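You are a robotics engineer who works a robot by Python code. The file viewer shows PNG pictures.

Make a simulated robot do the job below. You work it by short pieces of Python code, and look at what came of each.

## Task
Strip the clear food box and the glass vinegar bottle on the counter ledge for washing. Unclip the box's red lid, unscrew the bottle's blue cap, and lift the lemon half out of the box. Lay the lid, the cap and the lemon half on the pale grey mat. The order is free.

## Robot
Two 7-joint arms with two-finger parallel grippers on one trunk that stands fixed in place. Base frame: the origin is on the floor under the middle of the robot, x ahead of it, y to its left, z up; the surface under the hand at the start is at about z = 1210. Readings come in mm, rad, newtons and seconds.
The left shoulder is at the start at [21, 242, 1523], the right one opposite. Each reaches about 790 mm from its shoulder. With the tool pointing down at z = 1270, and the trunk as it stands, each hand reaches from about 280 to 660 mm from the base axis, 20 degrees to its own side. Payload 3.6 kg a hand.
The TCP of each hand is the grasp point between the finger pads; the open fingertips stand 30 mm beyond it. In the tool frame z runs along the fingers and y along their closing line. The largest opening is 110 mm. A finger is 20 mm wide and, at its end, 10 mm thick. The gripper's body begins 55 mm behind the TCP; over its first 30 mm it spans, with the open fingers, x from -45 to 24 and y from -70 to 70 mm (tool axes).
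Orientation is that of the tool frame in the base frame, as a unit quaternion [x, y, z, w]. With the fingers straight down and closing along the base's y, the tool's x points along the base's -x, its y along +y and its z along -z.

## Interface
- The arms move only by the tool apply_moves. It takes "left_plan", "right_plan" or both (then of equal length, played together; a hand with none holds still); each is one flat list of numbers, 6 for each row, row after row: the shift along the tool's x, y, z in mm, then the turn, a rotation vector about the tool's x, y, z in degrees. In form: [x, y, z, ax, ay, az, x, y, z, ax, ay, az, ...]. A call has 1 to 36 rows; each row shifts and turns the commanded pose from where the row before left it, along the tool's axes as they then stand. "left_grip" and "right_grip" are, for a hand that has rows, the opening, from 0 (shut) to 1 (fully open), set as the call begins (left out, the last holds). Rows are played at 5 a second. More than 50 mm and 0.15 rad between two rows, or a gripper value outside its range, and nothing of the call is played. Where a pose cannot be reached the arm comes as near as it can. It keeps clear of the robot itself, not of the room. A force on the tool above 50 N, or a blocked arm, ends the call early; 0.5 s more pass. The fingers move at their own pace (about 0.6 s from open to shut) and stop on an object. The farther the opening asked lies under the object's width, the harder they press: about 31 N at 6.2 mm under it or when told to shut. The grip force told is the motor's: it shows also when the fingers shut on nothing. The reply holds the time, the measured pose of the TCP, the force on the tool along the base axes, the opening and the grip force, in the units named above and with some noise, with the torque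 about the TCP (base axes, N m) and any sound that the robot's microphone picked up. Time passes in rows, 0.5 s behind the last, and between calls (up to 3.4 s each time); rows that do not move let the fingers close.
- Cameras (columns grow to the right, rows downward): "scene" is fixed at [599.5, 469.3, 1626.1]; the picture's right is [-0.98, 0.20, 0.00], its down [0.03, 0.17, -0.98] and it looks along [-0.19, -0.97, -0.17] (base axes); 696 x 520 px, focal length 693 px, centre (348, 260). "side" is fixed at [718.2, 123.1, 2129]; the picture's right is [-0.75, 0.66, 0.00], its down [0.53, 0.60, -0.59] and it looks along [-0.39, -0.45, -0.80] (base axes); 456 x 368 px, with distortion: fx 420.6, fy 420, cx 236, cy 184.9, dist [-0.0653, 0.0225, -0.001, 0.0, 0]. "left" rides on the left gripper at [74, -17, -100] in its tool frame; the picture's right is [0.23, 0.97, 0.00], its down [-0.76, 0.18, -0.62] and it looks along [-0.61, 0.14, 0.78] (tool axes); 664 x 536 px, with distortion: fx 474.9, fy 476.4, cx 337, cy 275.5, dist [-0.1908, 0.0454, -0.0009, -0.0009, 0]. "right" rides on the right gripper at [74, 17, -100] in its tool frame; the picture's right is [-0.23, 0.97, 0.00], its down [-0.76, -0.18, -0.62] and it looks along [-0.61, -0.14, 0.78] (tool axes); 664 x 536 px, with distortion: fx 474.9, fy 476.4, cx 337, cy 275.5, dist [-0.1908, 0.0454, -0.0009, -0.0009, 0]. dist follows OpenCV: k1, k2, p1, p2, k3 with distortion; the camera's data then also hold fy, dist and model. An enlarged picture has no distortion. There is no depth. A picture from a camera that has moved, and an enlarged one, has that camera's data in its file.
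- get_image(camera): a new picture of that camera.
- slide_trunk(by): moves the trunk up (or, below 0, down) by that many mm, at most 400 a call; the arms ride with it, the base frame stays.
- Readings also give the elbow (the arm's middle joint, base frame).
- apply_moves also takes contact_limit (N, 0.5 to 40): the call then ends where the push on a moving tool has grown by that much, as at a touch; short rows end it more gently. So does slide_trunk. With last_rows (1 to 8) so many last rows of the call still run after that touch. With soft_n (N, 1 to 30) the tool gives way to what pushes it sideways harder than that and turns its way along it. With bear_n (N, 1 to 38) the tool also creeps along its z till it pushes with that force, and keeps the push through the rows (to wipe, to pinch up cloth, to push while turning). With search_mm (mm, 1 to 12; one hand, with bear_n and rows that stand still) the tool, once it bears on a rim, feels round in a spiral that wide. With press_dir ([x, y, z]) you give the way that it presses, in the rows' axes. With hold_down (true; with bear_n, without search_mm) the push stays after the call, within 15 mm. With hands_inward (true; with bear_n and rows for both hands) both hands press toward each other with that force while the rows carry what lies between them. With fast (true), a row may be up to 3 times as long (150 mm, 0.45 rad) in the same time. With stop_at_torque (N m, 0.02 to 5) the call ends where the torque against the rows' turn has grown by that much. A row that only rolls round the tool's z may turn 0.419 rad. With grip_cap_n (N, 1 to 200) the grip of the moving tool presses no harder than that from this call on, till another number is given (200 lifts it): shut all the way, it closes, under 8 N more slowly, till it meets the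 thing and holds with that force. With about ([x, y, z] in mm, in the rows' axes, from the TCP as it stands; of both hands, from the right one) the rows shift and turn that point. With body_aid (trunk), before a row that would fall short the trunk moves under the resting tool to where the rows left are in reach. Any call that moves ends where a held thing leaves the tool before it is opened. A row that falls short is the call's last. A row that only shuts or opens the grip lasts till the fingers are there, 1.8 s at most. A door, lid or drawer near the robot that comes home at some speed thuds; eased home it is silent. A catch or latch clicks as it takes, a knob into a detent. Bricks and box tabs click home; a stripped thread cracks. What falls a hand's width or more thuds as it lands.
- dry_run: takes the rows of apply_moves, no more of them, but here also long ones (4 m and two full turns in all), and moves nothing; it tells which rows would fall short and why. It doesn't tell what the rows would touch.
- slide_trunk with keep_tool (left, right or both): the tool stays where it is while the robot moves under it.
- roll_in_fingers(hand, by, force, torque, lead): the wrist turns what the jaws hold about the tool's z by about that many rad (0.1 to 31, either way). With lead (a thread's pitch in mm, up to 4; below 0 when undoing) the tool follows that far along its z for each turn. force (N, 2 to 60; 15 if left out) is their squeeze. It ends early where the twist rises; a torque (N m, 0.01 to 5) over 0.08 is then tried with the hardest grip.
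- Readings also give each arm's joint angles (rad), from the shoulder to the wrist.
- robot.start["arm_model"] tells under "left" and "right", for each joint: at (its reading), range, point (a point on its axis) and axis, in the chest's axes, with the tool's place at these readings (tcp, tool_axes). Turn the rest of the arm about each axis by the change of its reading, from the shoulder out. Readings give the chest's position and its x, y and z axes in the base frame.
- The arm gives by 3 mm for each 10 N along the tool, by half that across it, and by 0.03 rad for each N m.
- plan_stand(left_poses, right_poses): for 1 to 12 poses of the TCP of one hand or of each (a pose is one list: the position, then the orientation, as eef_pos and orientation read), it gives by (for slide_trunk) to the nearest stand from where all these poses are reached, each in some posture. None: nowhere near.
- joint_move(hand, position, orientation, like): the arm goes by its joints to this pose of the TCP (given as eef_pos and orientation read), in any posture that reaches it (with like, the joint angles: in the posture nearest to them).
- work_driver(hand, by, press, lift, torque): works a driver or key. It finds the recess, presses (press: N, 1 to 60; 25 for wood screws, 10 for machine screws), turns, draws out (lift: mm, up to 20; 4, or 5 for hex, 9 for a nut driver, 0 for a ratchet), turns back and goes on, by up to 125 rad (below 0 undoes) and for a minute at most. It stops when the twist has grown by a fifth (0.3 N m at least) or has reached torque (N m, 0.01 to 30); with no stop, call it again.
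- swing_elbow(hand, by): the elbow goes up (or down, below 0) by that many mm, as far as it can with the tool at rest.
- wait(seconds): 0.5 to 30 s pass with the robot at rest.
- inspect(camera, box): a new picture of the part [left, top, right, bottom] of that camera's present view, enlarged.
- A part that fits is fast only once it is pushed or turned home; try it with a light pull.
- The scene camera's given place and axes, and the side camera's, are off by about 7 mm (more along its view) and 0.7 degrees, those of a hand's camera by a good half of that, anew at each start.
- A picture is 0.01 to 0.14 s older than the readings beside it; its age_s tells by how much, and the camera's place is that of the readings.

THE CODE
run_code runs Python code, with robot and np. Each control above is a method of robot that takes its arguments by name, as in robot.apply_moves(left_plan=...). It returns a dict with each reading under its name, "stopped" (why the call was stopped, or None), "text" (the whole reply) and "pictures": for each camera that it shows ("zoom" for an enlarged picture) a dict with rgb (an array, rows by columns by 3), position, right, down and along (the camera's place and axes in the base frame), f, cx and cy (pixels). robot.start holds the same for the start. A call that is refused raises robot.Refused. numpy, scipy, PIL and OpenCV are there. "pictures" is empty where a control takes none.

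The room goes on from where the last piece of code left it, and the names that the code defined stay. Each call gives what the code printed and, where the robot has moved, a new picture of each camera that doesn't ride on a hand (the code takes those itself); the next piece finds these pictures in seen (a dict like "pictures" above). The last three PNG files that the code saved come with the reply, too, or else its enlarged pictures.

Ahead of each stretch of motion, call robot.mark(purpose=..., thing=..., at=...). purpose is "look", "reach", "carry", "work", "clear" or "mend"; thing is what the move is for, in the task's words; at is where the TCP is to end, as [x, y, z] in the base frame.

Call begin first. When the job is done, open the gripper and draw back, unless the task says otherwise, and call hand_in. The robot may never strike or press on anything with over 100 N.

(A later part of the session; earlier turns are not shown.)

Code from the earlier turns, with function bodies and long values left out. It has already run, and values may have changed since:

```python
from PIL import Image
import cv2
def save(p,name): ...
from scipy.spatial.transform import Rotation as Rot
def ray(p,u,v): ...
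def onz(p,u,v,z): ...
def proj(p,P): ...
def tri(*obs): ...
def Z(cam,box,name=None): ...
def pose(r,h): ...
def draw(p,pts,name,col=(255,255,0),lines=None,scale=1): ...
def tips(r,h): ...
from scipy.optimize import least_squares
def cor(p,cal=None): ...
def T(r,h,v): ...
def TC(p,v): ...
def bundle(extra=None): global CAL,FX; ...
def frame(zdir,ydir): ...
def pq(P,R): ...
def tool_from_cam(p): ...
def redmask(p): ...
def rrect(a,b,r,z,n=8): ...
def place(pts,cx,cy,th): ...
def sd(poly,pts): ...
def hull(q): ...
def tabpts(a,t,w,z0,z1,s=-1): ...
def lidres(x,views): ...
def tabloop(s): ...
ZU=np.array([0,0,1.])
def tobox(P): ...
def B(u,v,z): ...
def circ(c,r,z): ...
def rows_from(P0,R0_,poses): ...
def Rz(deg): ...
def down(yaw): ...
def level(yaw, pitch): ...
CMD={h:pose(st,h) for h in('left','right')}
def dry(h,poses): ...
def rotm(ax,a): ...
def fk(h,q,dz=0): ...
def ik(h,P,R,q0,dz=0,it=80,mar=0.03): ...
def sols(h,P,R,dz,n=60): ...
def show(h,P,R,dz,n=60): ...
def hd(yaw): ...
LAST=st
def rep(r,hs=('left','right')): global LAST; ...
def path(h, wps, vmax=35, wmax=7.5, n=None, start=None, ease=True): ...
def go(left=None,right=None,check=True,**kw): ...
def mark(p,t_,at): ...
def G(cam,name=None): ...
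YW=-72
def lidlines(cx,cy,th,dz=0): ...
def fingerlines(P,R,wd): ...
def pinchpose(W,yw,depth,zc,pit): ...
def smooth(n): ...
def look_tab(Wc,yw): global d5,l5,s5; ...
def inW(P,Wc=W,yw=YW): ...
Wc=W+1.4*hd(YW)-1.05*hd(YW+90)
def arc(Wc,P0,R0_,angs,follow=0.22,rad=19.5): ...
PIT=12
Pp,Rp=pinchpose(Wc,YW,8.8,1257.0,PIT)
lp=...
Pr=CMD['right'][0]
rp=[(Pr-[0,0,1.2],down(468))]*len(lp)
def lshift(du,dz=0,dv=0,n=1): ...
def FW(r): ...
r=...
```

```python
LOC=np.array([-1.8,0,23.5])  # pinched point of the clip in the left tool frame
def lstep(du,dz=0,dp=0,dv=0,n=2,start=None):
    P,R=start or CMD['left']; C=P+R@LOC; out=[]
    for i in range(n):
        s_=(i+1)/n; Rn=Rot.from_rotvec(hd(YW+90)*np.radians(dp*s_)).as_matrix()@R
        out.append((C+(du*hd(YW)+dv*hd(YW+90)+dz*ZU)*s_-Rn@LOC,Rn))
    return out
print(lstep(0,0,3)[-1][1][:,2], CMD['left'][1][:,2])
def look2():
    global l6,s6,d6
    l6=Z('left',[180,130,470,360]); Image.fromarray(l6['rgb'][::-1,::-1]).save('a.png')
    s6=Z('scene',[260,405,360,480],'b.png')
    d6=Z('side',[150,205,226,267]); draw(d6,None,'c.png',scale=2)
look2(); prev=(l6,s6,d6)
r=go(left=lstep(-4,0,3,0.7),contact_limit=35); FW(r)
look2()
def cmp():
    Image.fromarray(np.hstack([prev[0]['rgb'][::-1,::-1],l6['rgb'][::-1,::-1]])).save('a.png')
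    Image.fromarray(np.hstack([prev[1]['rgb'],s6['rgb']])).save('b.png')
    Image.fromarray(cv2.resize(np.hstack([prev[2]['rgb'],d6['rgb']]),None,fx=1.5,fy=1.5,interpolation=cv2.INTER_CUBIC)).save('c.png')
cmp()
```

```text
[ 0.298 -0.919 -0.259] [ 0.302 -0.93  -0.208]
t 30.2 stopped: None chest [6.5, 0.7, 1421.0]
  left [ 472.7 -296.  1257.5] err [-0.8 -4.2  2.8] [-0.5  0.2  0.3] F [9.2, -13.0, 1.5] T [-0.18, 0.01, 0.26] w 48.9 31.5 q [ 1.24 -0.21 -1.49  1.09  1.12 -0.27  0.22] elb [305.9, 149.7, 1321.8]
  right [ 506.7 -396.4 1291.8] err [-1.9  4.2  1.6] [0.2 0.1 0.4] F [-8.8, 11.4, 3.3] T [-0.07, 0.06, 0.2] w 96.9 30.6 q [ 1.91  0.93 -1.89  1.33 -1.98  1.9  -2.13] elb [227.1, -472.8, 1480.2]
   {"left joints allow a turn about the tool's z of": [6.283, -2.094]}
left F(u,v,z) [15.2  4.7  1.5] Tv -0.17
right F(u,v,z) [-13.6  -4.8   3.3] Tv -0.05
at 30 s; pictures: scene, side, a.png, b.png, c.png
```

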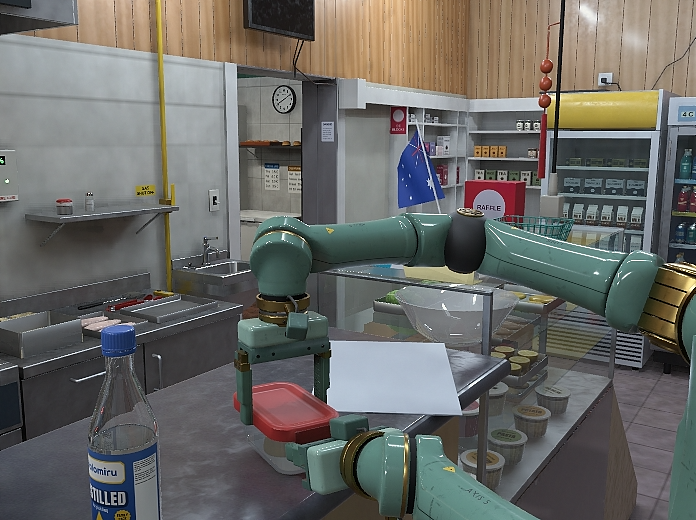

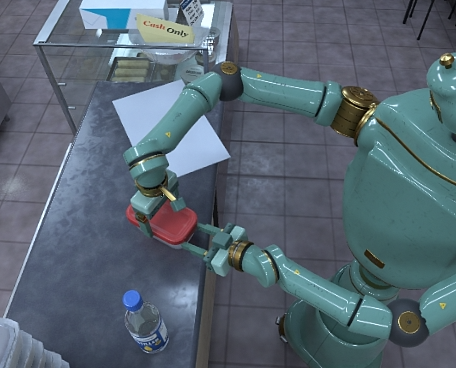

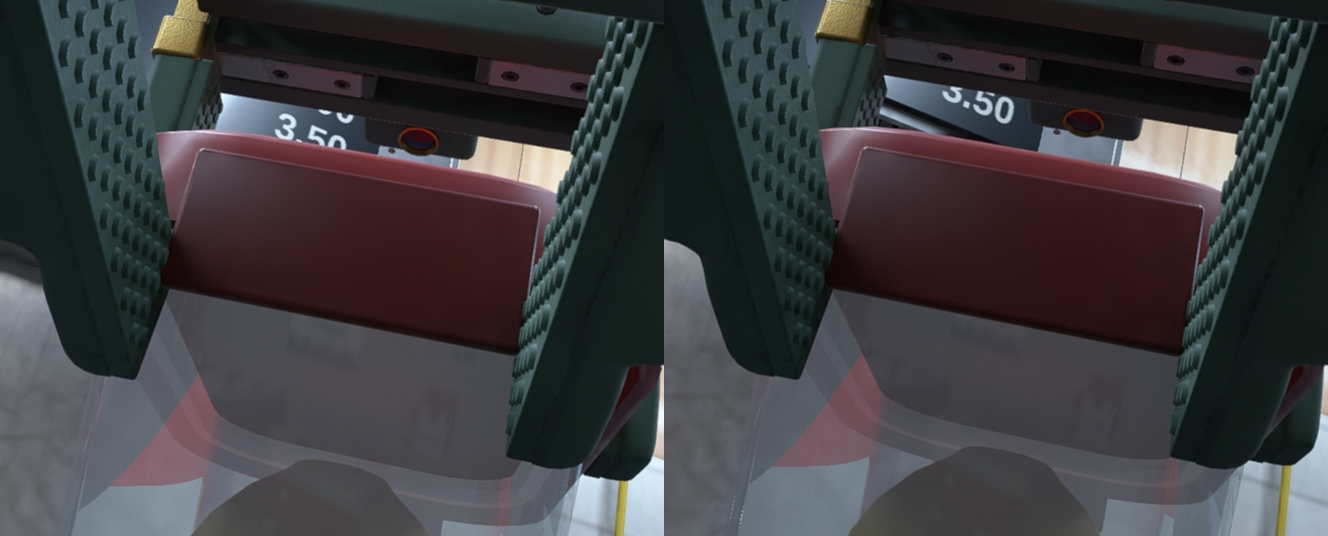

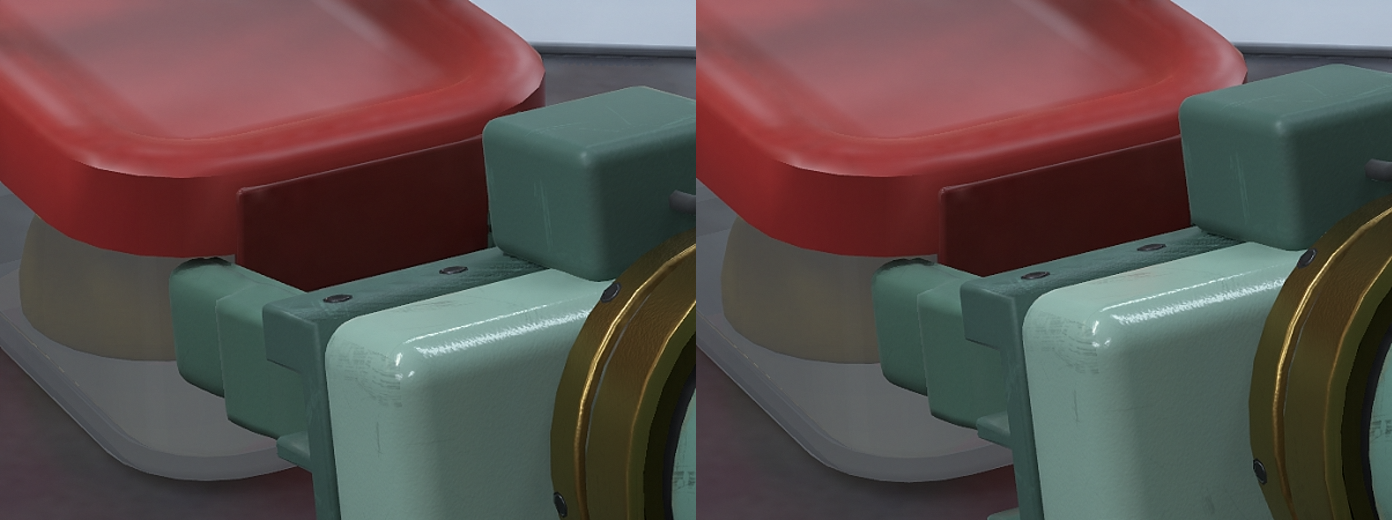

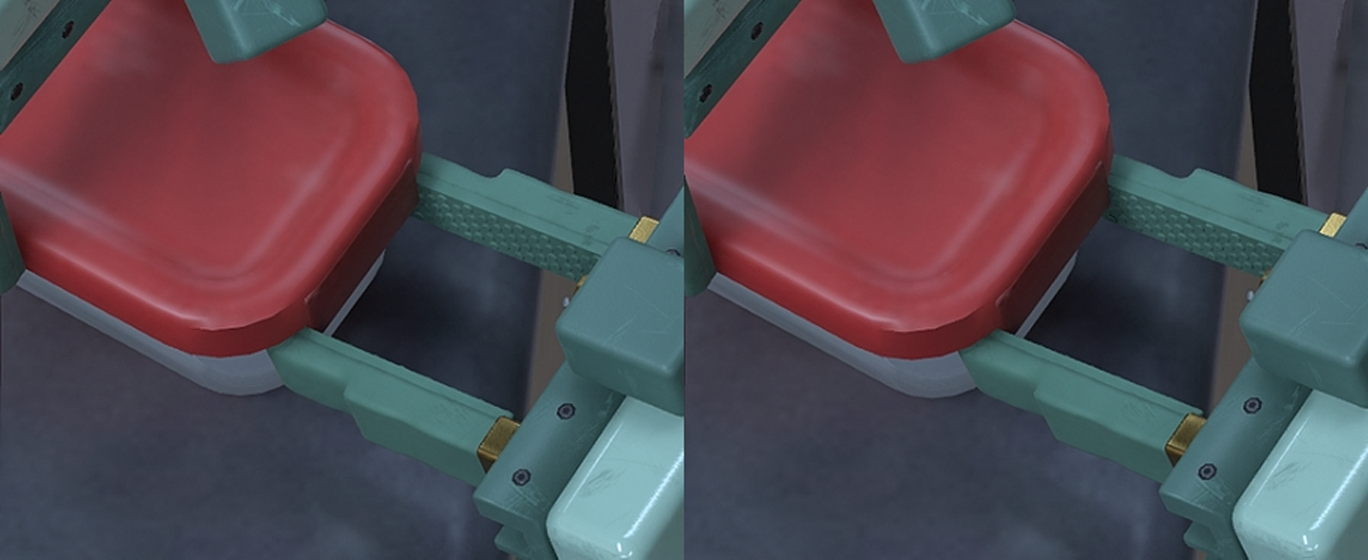

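```python
prev=(l6,s6,d6)
r=go(left=lstep(-4,0,3,1.0),contact_limit=35); FW(r)
look2(); cmp()
```

```text
t 31.2 stopped: None chest [6.1, 0.5, 1421.0]
  left [ 472.  -293.4 1259.3] err [-1.3 -5.5  3.4] [-0.3  0.1  0.3] F [9.7, -17.1, 1.5] T [-0.18, 0.07, 0.07] w 48.9 30.6 q [ 1.27 -0.21 -1.49  1.1   1.16 -0.35  0.26] elb [311.7, 148.3, 1330.2]
  right [ 505.2 -394.6 1291.3] err [-3.4  6.   1.1] [0.6 0.3 0.8] F [-10.4, 14.5, 4.2] T [0.04, 0.01, 0.25] w 96.8 31.1 q [ 1.91  0.93 -1.89  1.33 -1.97  1.9  -2.14] elb [227.1, -472.8, 1480.2]
   {"left joints allow a turn about the tool's z of": [6.283, -2.443]}
left F(u,v,z) [19.3  3.9  1.5] Tv -0.15
right F(u,v,z) [-17.   -5.4   4.2] Tv 0.04
at 31 s; pictures: scene, side, a.png, b.png, c.png
```

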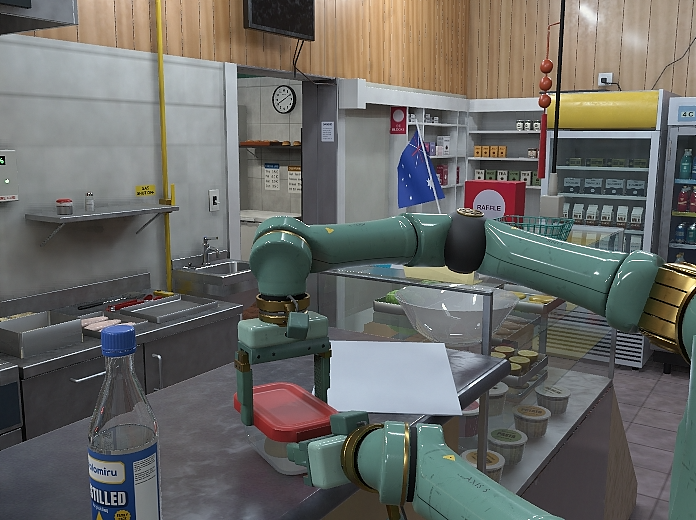

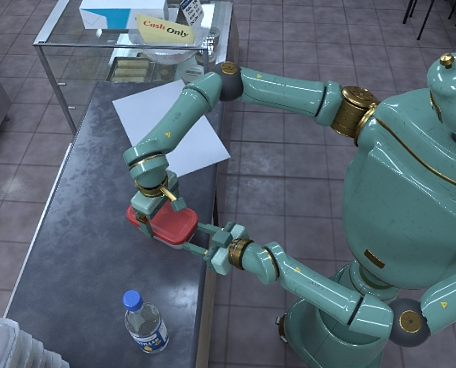

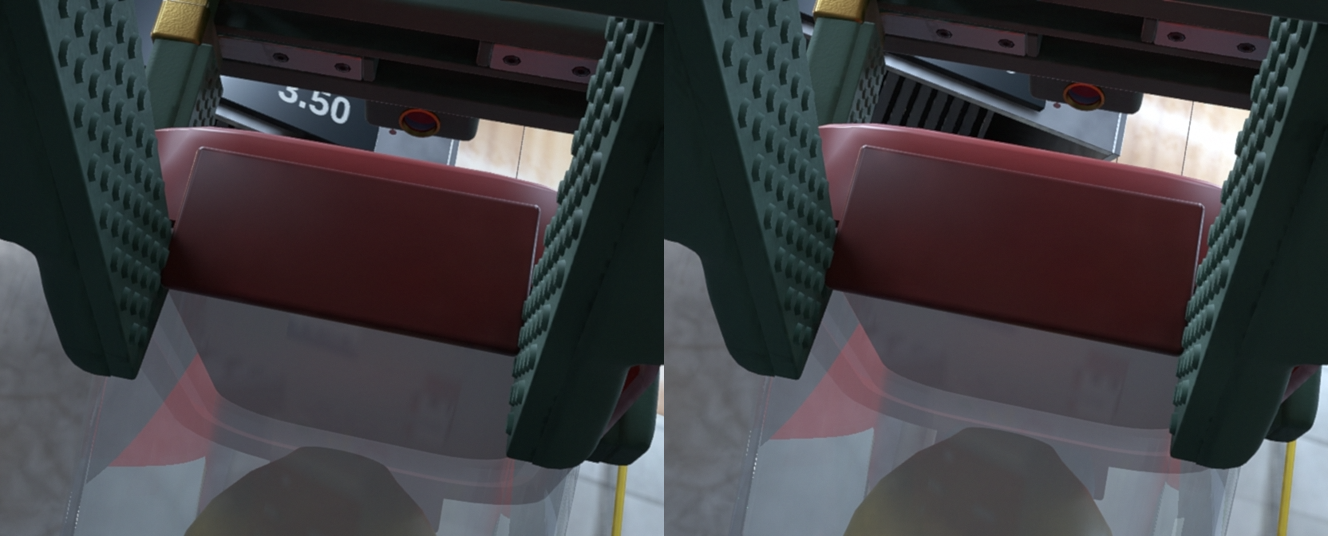

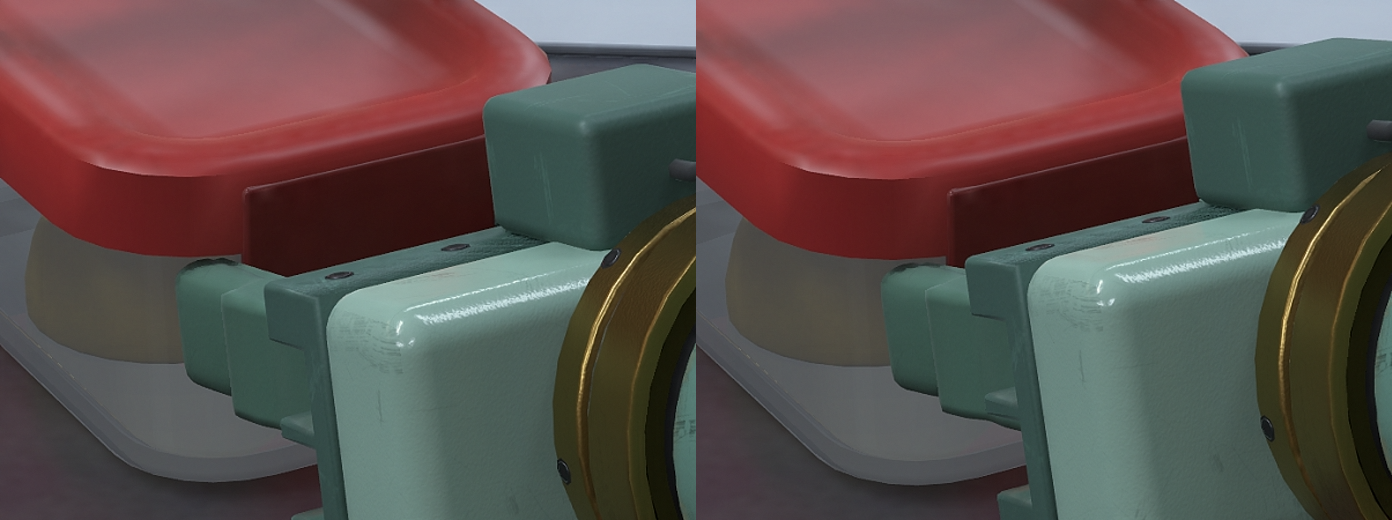

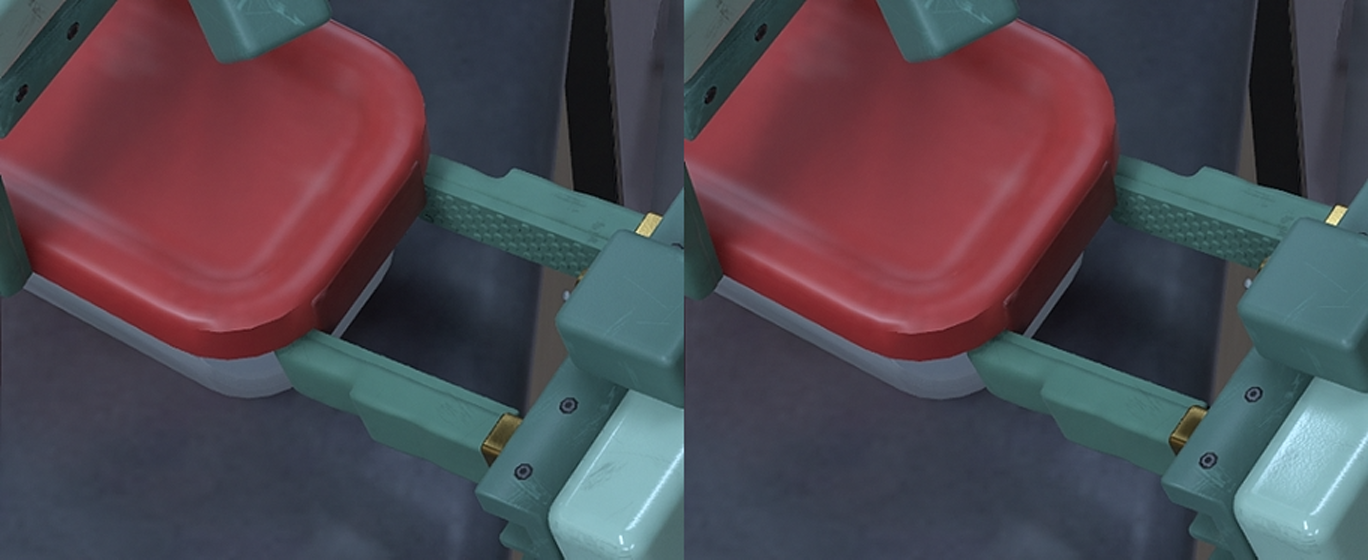

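```python
HL=np.array([-22.4,0,19.4])
def lturn(dp,du=0,dz=0,dv=0,n=2,loc=None,start=None):
    loc=HL if loc is None else loc
    P,R=start or CMD['left']; C=P+R@loc; out=[]
    for i in range(n):
        s_=(i+1)/n; Rn=Rot.from_rotvec(hd(YW+90)*np.radians(dp*s_)).as_matrix()@R
        out.append((C+(du*hd(YW)+dv*hd(YW+90)+dz*ZU)*s_-Rn@loc,Rn))
    return out
def TH(r):
    P,R=pose(r,'left'); print('hinge torque',round((np.array(r['left_wrist_torque'])+np.cross(-R@HL/1000,r['left_force']))@hd(YW+90),3),'pitch',round(np.degrees(np.arcsin(-R[2,2])),1))
print(dry('left',lturn(60,n=12)))
prev=(l6,s6,d6)
r=go(left=lturn(10,n=3),contact_limit=25); FW(r); TH(r)
look2(); cmp()
```

```text
left hand would fall short: row 7, 8, 9, 10, 11, 12 (row 7: joint 2 at its end (1 is at the shoulder); short by 2.0 mm and 0.052 rad; no clear posture reaches the last pose from here; with body_aid the robot looks for a place from which the rows are in reach)
t 32.2 stopped: None chest [6.2, 0.6, 1421.0]
  left [ 471.1 -291.8 1262. ] err [-1.5 -6.1  1.5] [-0.6  0.   0.4] F [8.6, -18.9, 0.6] T [-0.29, 0.03, -0.01] w 48.9 30.6 q [ 1.38 -0.24 -1.52  1.08  1.38 -0.54  0.26] elb [314.3, 138.4, 1360.5]
  right [ 505.8 -393.8 1291.5] err [-2.8  6.8  1.3] [1.2 0.4 1. ] F [-10.0, 17.8, 2.4] T [0.32, 0.04, 0.27] w 96.9 30.9 q [ 1.91  0.93 -1.88  1.33 -1.96  1.9  -2.14] elb [227.1, -472.8, 1480.2]
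   {"left joints allow a turn about the tool's z of": [3.316, -2.967]}
left F(u,v,z) [20.6  2.3  0.6] Tv -0.27
right F(u,v,z) [-20.   -4.    2.4] Tv 0.32
hinge torque -0.476 pitch 27.4
at 32 s; pictures: scene, side, a.png, b.png, c.png
```

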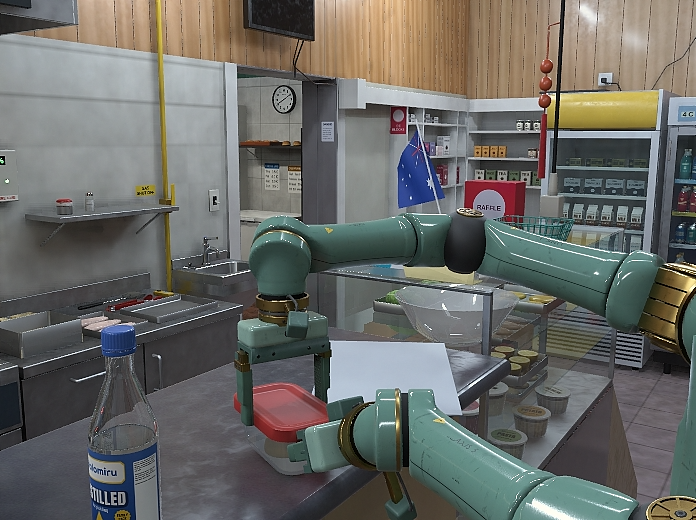

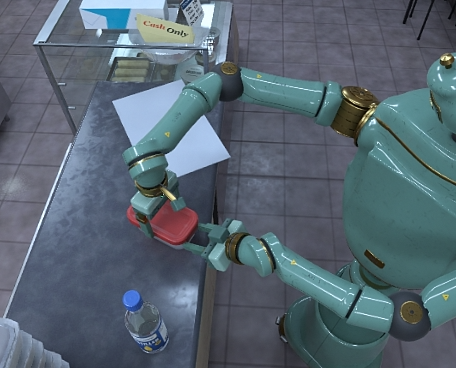

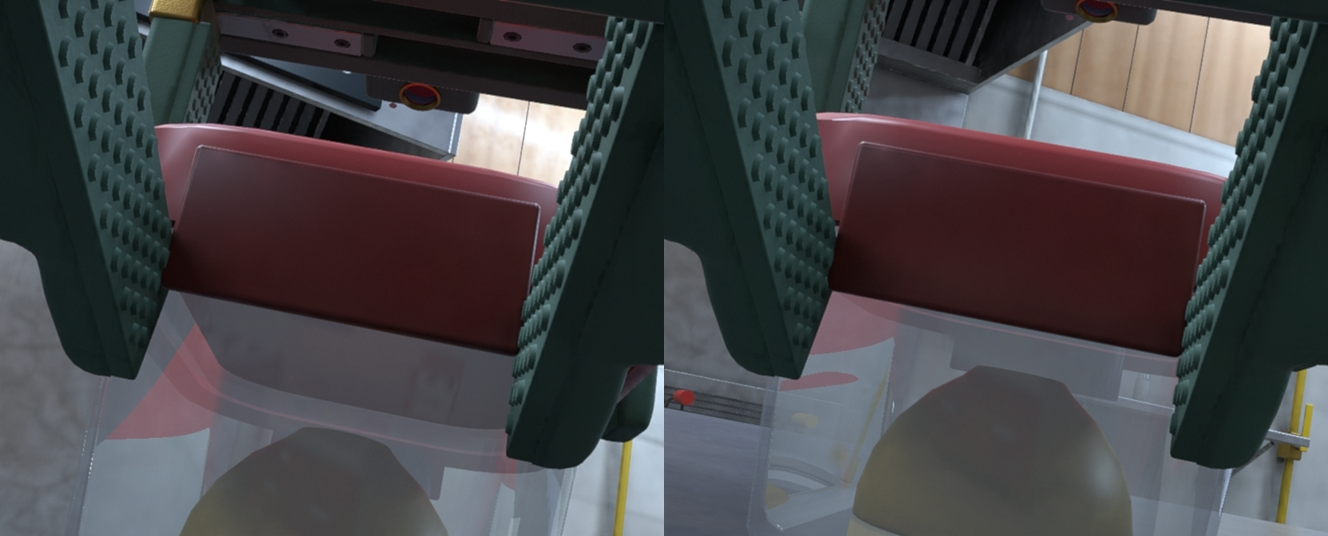

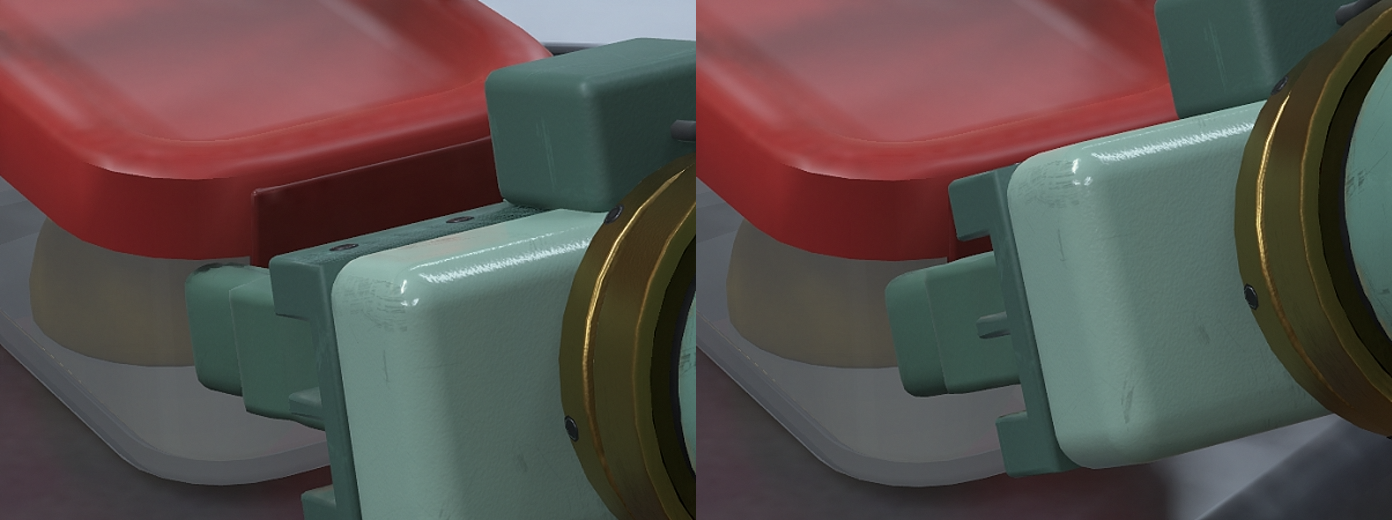

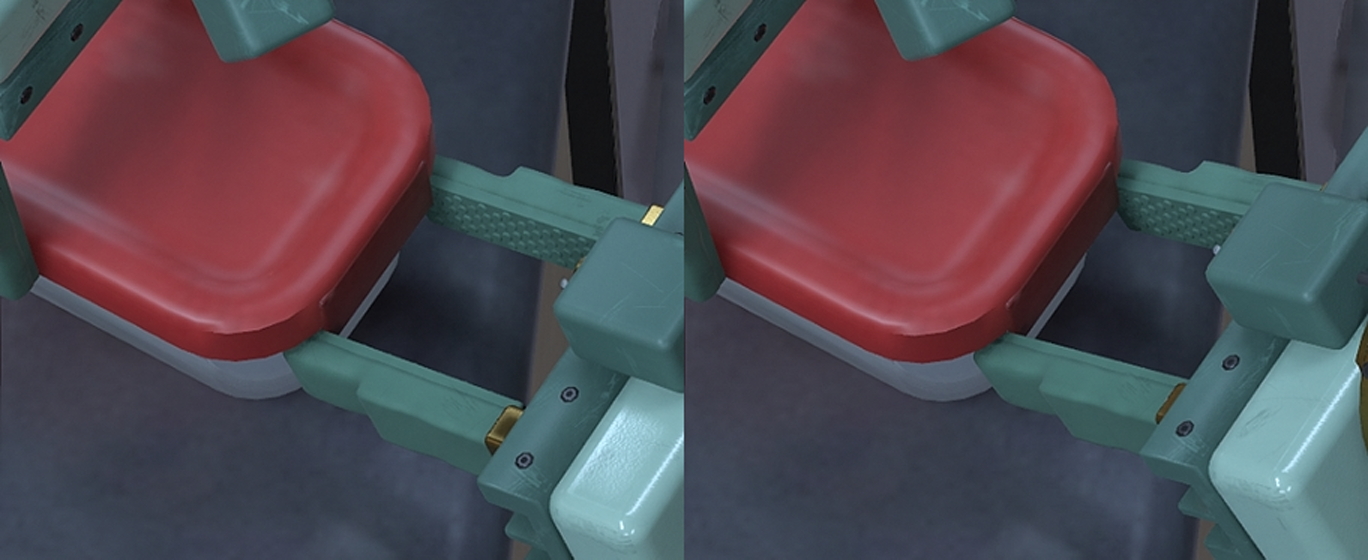

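```python
prev=(l6,s6,d6)
r=go(left=lturn(10,du=-1,dz=1.5,n=3),contact_limit=25); FW(r); TH(r)
look2(); cmp()
```

```text
t 33.2 stopped: None chest [6.3, 0.4, 1420.9]
  left [ 470.2 -290.3 1267.7] err [-1.6 -6.9  0.7] [-0.7  0.1 -0. ] F [10.1, -21.2, -3.0] T [-0.27, -0.03, 0.03] w 48.9 30.9 q [ 1.46 -0.3  -1.51  0.98  1.59 -0.77  0.24] elb [316.0, 121.6, 1384.7]
  right [ 505.6 -392.6 1293. ] err [-3.   8.   2.8] [1.8 0.7 1. ] F [-10.1, 18.9, 5.5] T [0.58, 0.22, 0.22] w 96.8 31.7 q [ 1.91  0.92 -1.88  1.32 -1.96  1.91 -2.15] elb [227.5, -472.1, 1477.5]
   {"left joints allow a turn about the tool's z of": [3.142, -2.793]}
left F(u,v,z) [23.3  3.1 -3. ] Tv -0.27
right F(u,v,z) [-21.1  -3.8   5.5] Tv 0.62
hinge torque -0.493 pitch 37.4
at 33 s; pictures: scene, side, a.png, b.png, c.png
```

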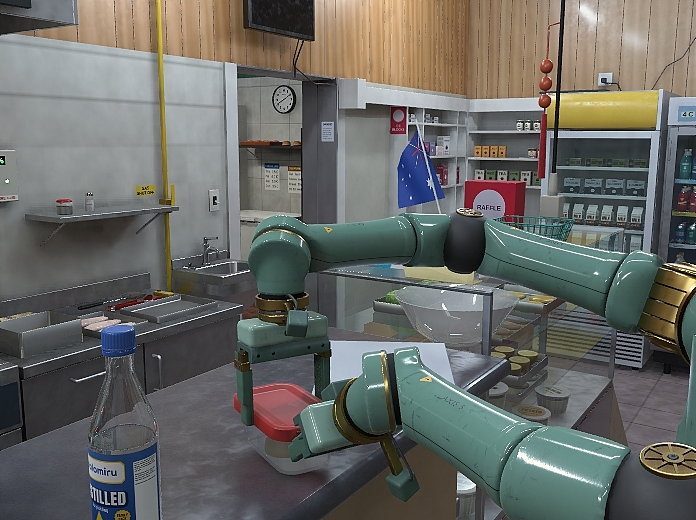

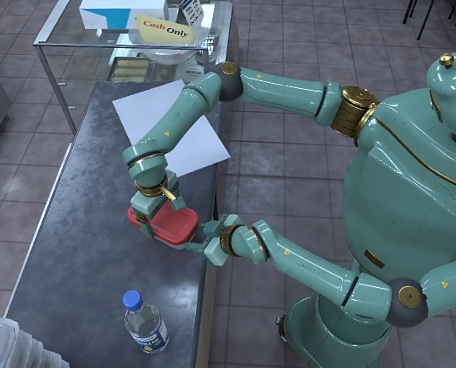

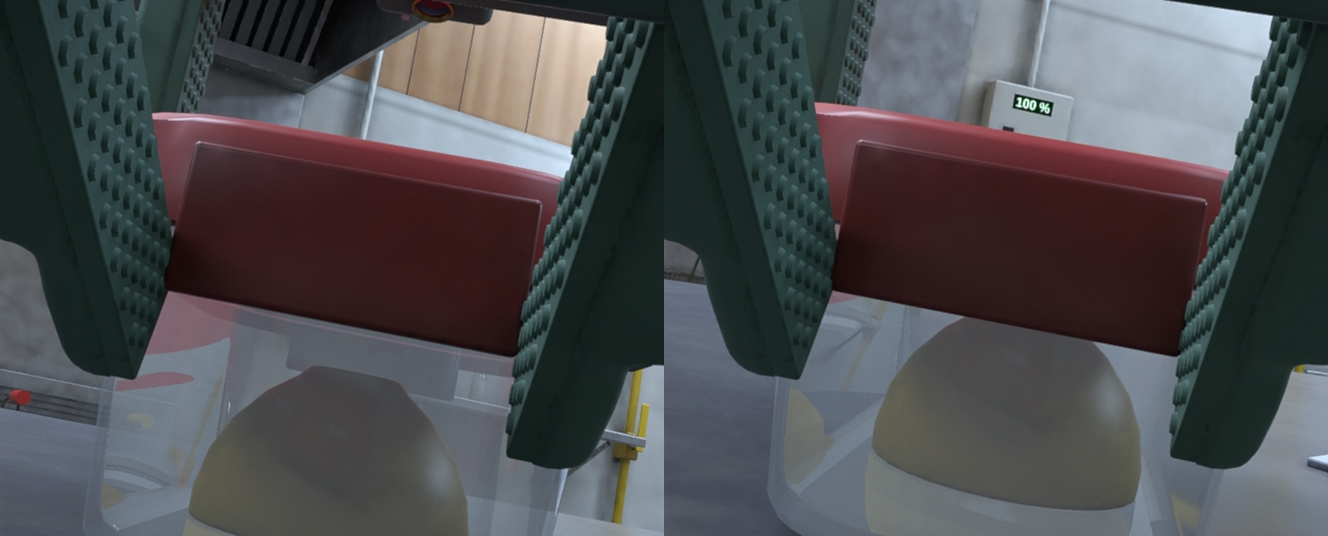

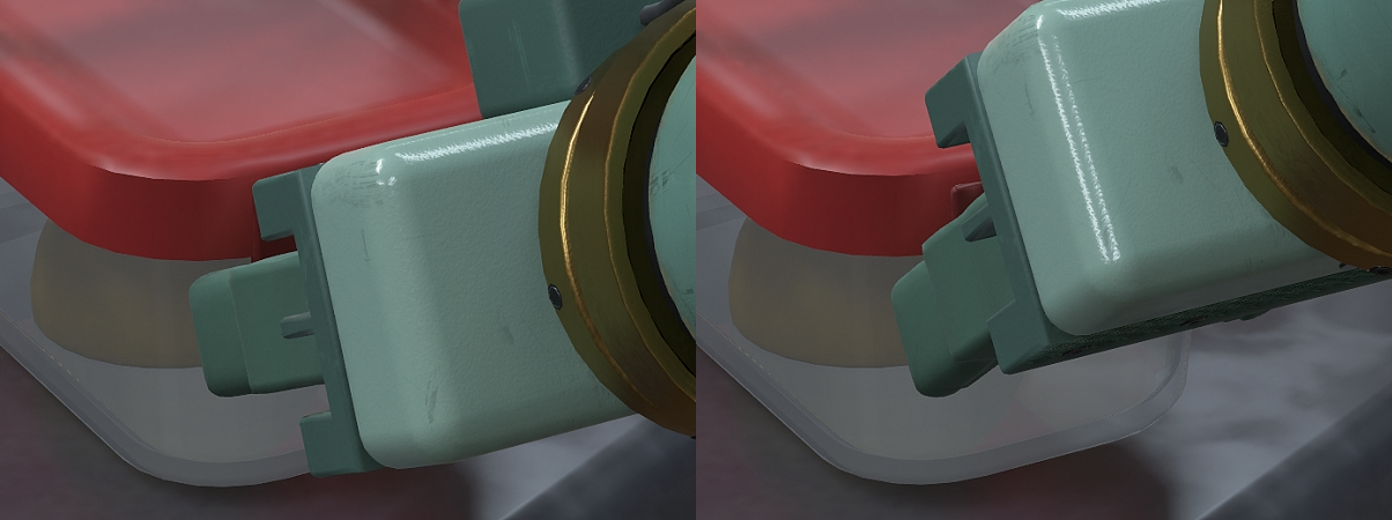

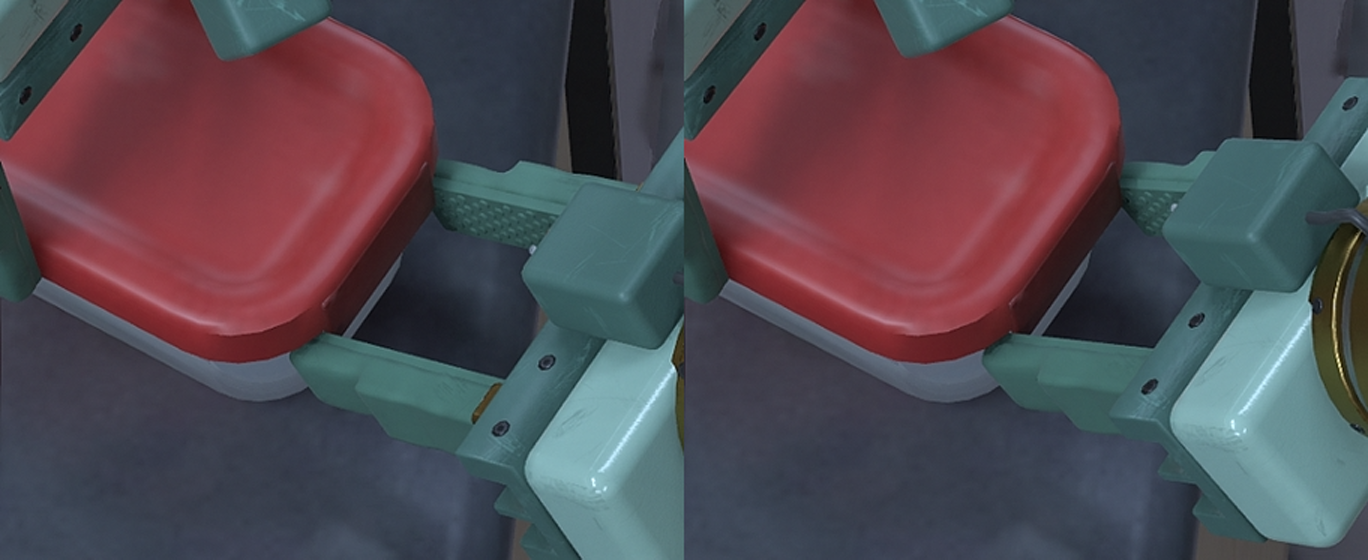

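```python
def tabpose(p,tl,tr,b):
    q=cor(p); P,R,_=tool_from_cam(p); H_,W_=p['rgb'].shape[:2]
    f=lambda uv:(W_-uv[0],H_-uv[1])
    def res(x):
        tx,tz,y0,ang=x; top=np.array([tx,y0,tz]); bot=top+22*np.array([np.cos(ang),0,np.sin(ang)])
        uv=proj(q,[P+R@(top+[0,24.4,0]),P+R@(top-[0,24.4,0]),P+R@(bot+[0,24.4,0]),P+R@(bot-[0,24.4,0])])
        out=list(uv[0]-f(tl))+list(uv[1]-f(tr))
        dd=uv[3]-uv[2]; nn=np.array([-dd[1],dd[0]])/np.linalg.norm(dd)
        return out+[(np.array(f(bb))-uv[2])@nn for bb in b]
    s=least_squares(res,[-22,19,0,.2]); x=s.x; pit=np.degrees(np.arcsin(-R[2,2]))
    print('top in tool',x[:2].round(1),'bottom',(x[:2]+22*np.array([np.cos(x[3]),np.sin(x[3])])).round(1),'tab angle',round(pit-np.degrees(x[3]),1),'pitch',round(pit,1),s.fun.round(1))
tabpose(l6,(194,140),(543,199),[(175,292),(510,355)])
tabpose(prev[0],(196,142),(542,201),[(175,292),(510,356)])
tabpose(prev[0],(200,149),(540,208),[(175,288),(510,353)])
draw(d6,None,'c.png',scale=3)
draw(Z('left',[180,130,470,360]),None,'a.png',scale=2)
```

```text
top in tool [-21.3  14.8] bottom [-0.3 21.4] tab angle 20.1 pitch 37.5 [-0.1  0.7  0.1 -0.7  1.2 -1.1]
top in tool [-21.9  15.9] bottom [-0.9 22.4] tab angle 10.1 pitch 27.4 [-0.1  0.5  0.1 -0.5  0.7 -0.7]
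top in tool [-22.8  18.5] bottom [-1.1 21.9] tab angle 18.4 pitch 27.4 [-0.   0.1  0.  -0.1  0.1 -0.1]
at 33 s; pictures: c.png, a.png
```

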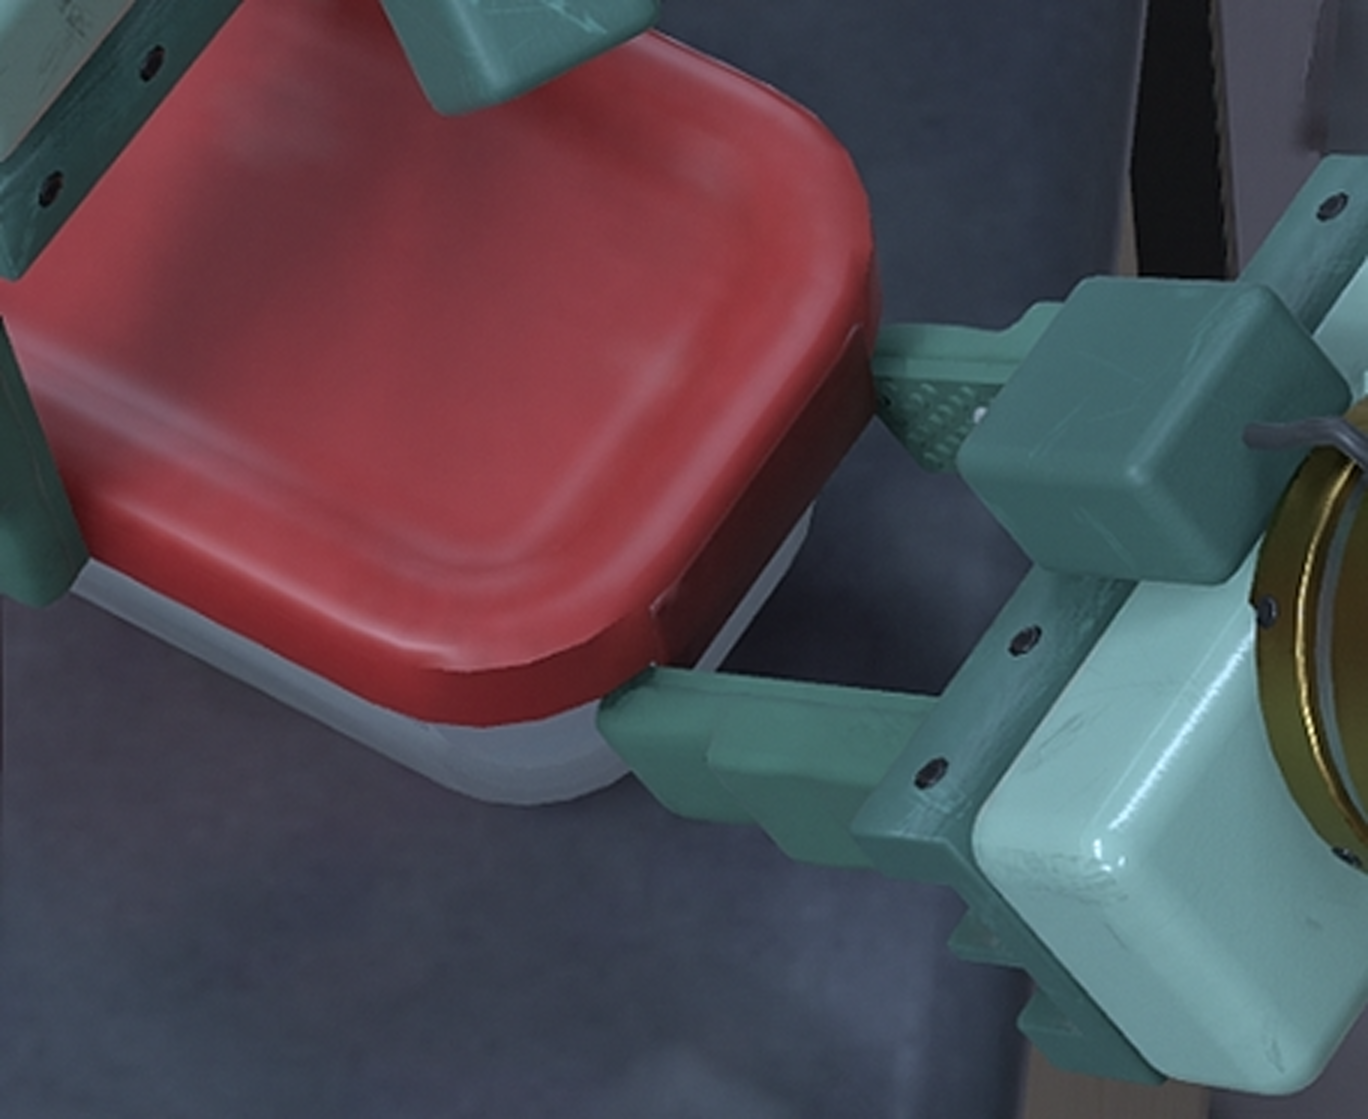

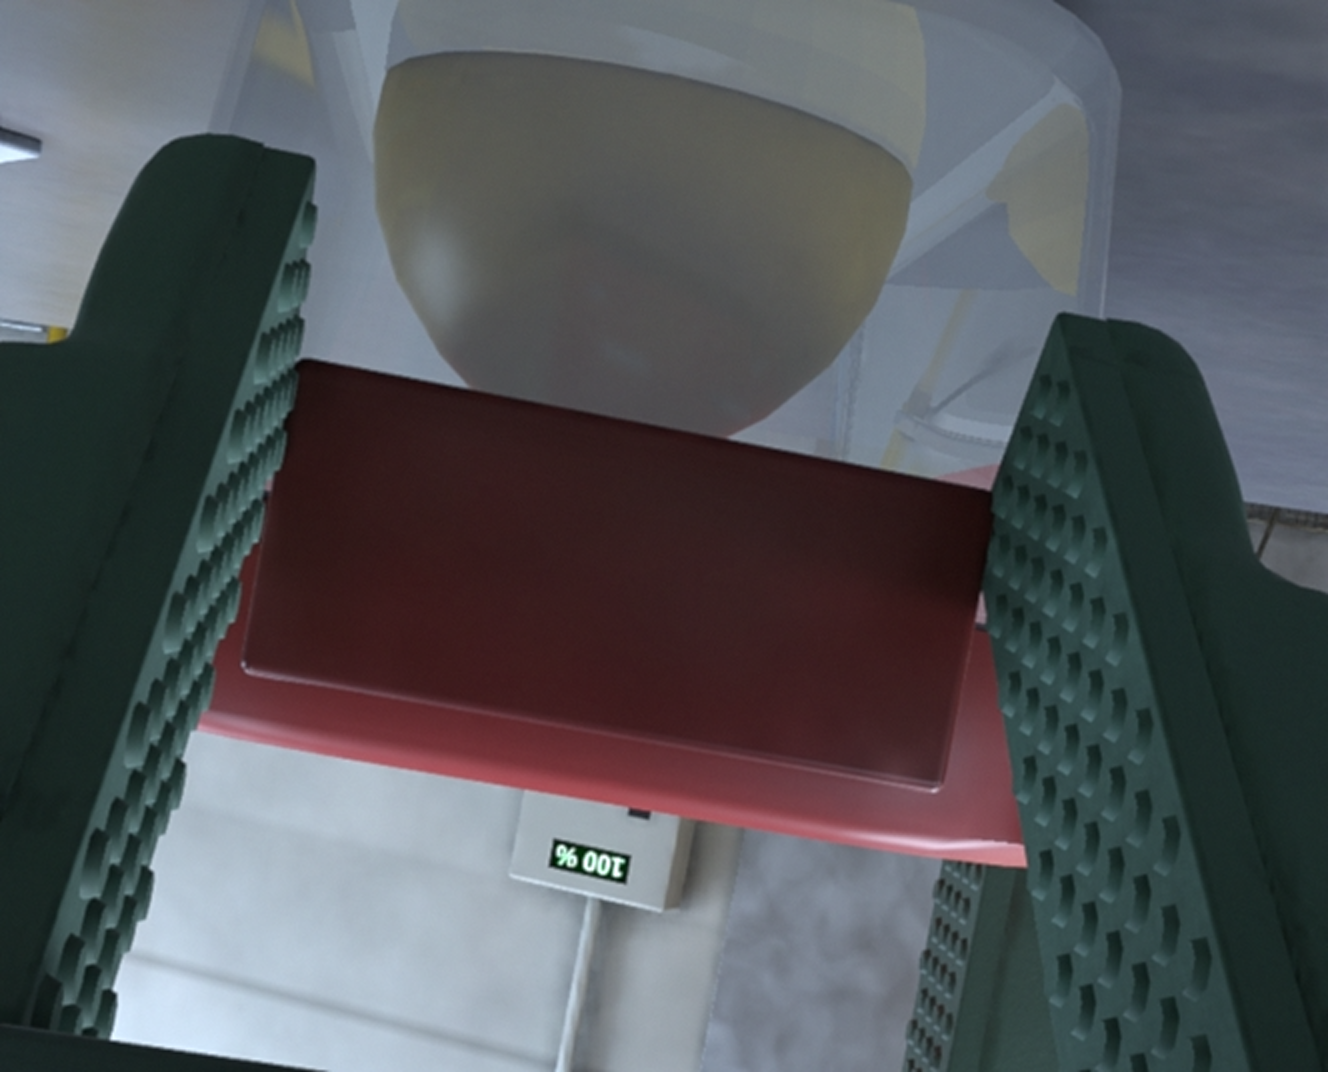

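```python
from scipy.ndimage import map_coordinates
def rect(p,C,e1,e2,ra,rb,step=0.1):
    A,Bv=np.meshgrid(np.arange(*ra,step),np.arange(*rb,step)); X=C+A[...,None]*e1+Bv[...,None]*e2
    uv=proj(cor(p),X.reshape(-1,3)).reshape(A.shape+(2,)).astype(np.float32)-0.5
    return cv2.remap(p['rgb'],uv[...,0],uv[...,1],cv2.INTER_CUBIC)
ims=[rect(p,Wc+[0,0,1250.3],hd(YW+90),-hd(YW),(-35,35),(55,95)) for p in(d5,d6)]
Image.fromarray(np.clip(np.hstack(ims)*1.5,0,255).astype(np.uint8)).save('a.png')
for im in ims:
    pr=im[:,250:450].astype(float).mean(1); 
    g=np.gradient(pr[:,2]); i=np.argmax(g[200:])+200
    gr=np.gradient(pr[:,0]); j=np.argmin(gr[:i-20])
    print('bottom edge',55+i*.1,'top edge',55+j*.1,'diff',(i-j)*.1)
```

```text
bottom edge 87.0 top edge 78.4 diff 8.6
bottom edge 92.4 top edge 83.5 diff 8.9
at 33 s; pictures: a.png
```

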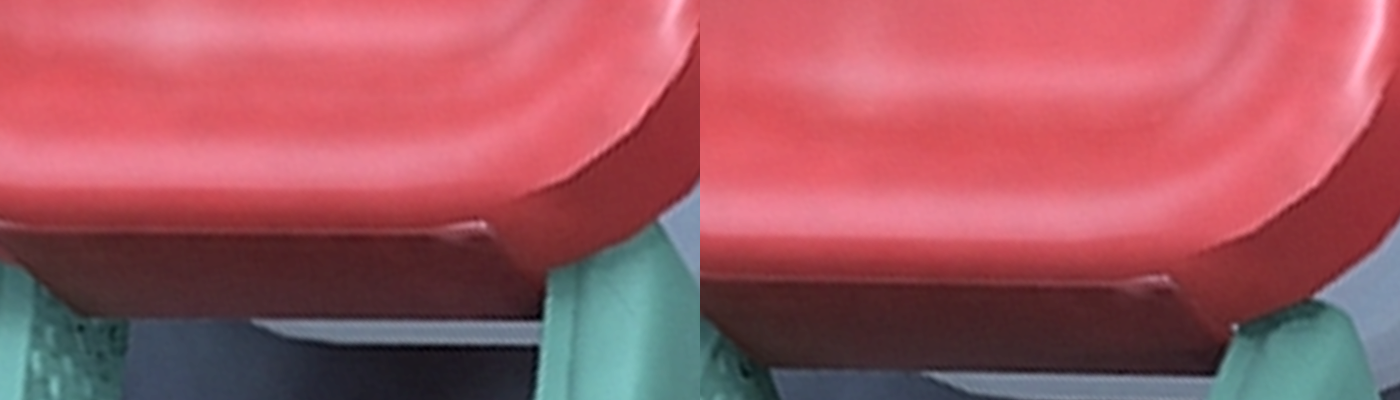

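```python
PIT=10
Pp,Rp=pinchpose(Wc,YW,9.6,1255.3,PIT)
mark('mend',"pinch the far clip of the box's red lid anew",Pp)
r=go(left=lturn(-8,du=11.5,dz=-1.5,n=3)); FW(r)
lp=path('left',[pinchpose(Wc+0.8*hd(YW+90),YW,8.5,1255.3,PIT)],n=5)
r=go(left=lp,left_grip=0.53); FW(r)
look_tab(Wc,YW)
```

```text
t 34.2 stopped: None chest [6.7, 0.8, 1420.9]
  left [ 474.3 -296.2 1262.2] err [-1.4 -0.8  0.7] [ 0.8  0.2 -0.3] F [0.8, -2.0, -3.2] T [0.28, 0.02, -0.02] w 48.9 30.9 q [ 1.39 -0.28 -1.51  1.    1.48 -0.62  0.19] elb [312.0, 126.2, 1369.3]
  right [ 508.1 -399.8 1290.9] err [-0.5  0.8  0.7] [0.5 0.2 0.4] F [-1.6, 1.9, 1.7] T [0.07, 0.01, 0.08] w 96.8 31.2 q [ 1.91  0.93 -1.89  1.31 -1.97  1.9  -2.15] elb [228.4, -477.0, 1478.2]
   {"left joints allow a turn about the tool's z of": [3.142, -2.967]}
left F(u,v,z) [ 2.1  0.1 -3.2] Tv 0.27
right F(u,v,z) [-2.3 -0.9  1.7] Tv 0.07
t 35.6 stopped: None chest [7.2, -1.2, 1420.4]
  left [ 474.7 -299.8 1251.9] err [-1.4 -0.3  1.2] [ 0.1 -0.1 -0. ] F [-0.1, 0.7, 1.0] T [-0.01, -0.01, 0.0] w 57.9 0.1 q [ 1.22 -0.22 -1.51  1.04  1.14 -0.14  0.11] elb [306.4, 143.0, 1312.3]
  right [ 507.9 -400.3 1291.1] err [-0.7  0.3  0.9] [0.4 0.1 0.1] F [0.0, -0.5, 1.4] T [0.06, -0.03, 0.06] w 96.8 31.2 q [ 1.91  0.93 -1.89  1.31 -1.98  1.9  -2.14] elb [228.4, -477.0, 1478.2]
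   {"left joints allow a turn about the tool's z of": [6.283, -2.094]}
left F(u,v,z) [-0.7  0.1  1. ] Tv -0.01
right F(u,v,z) [ 0.5 -0.2  1.4] Tv 0.05
cam tool [ 474.427 -298.683 1252.59 ]
at 36 s; pictures: scene, side, a.png, b.png, c.png
```

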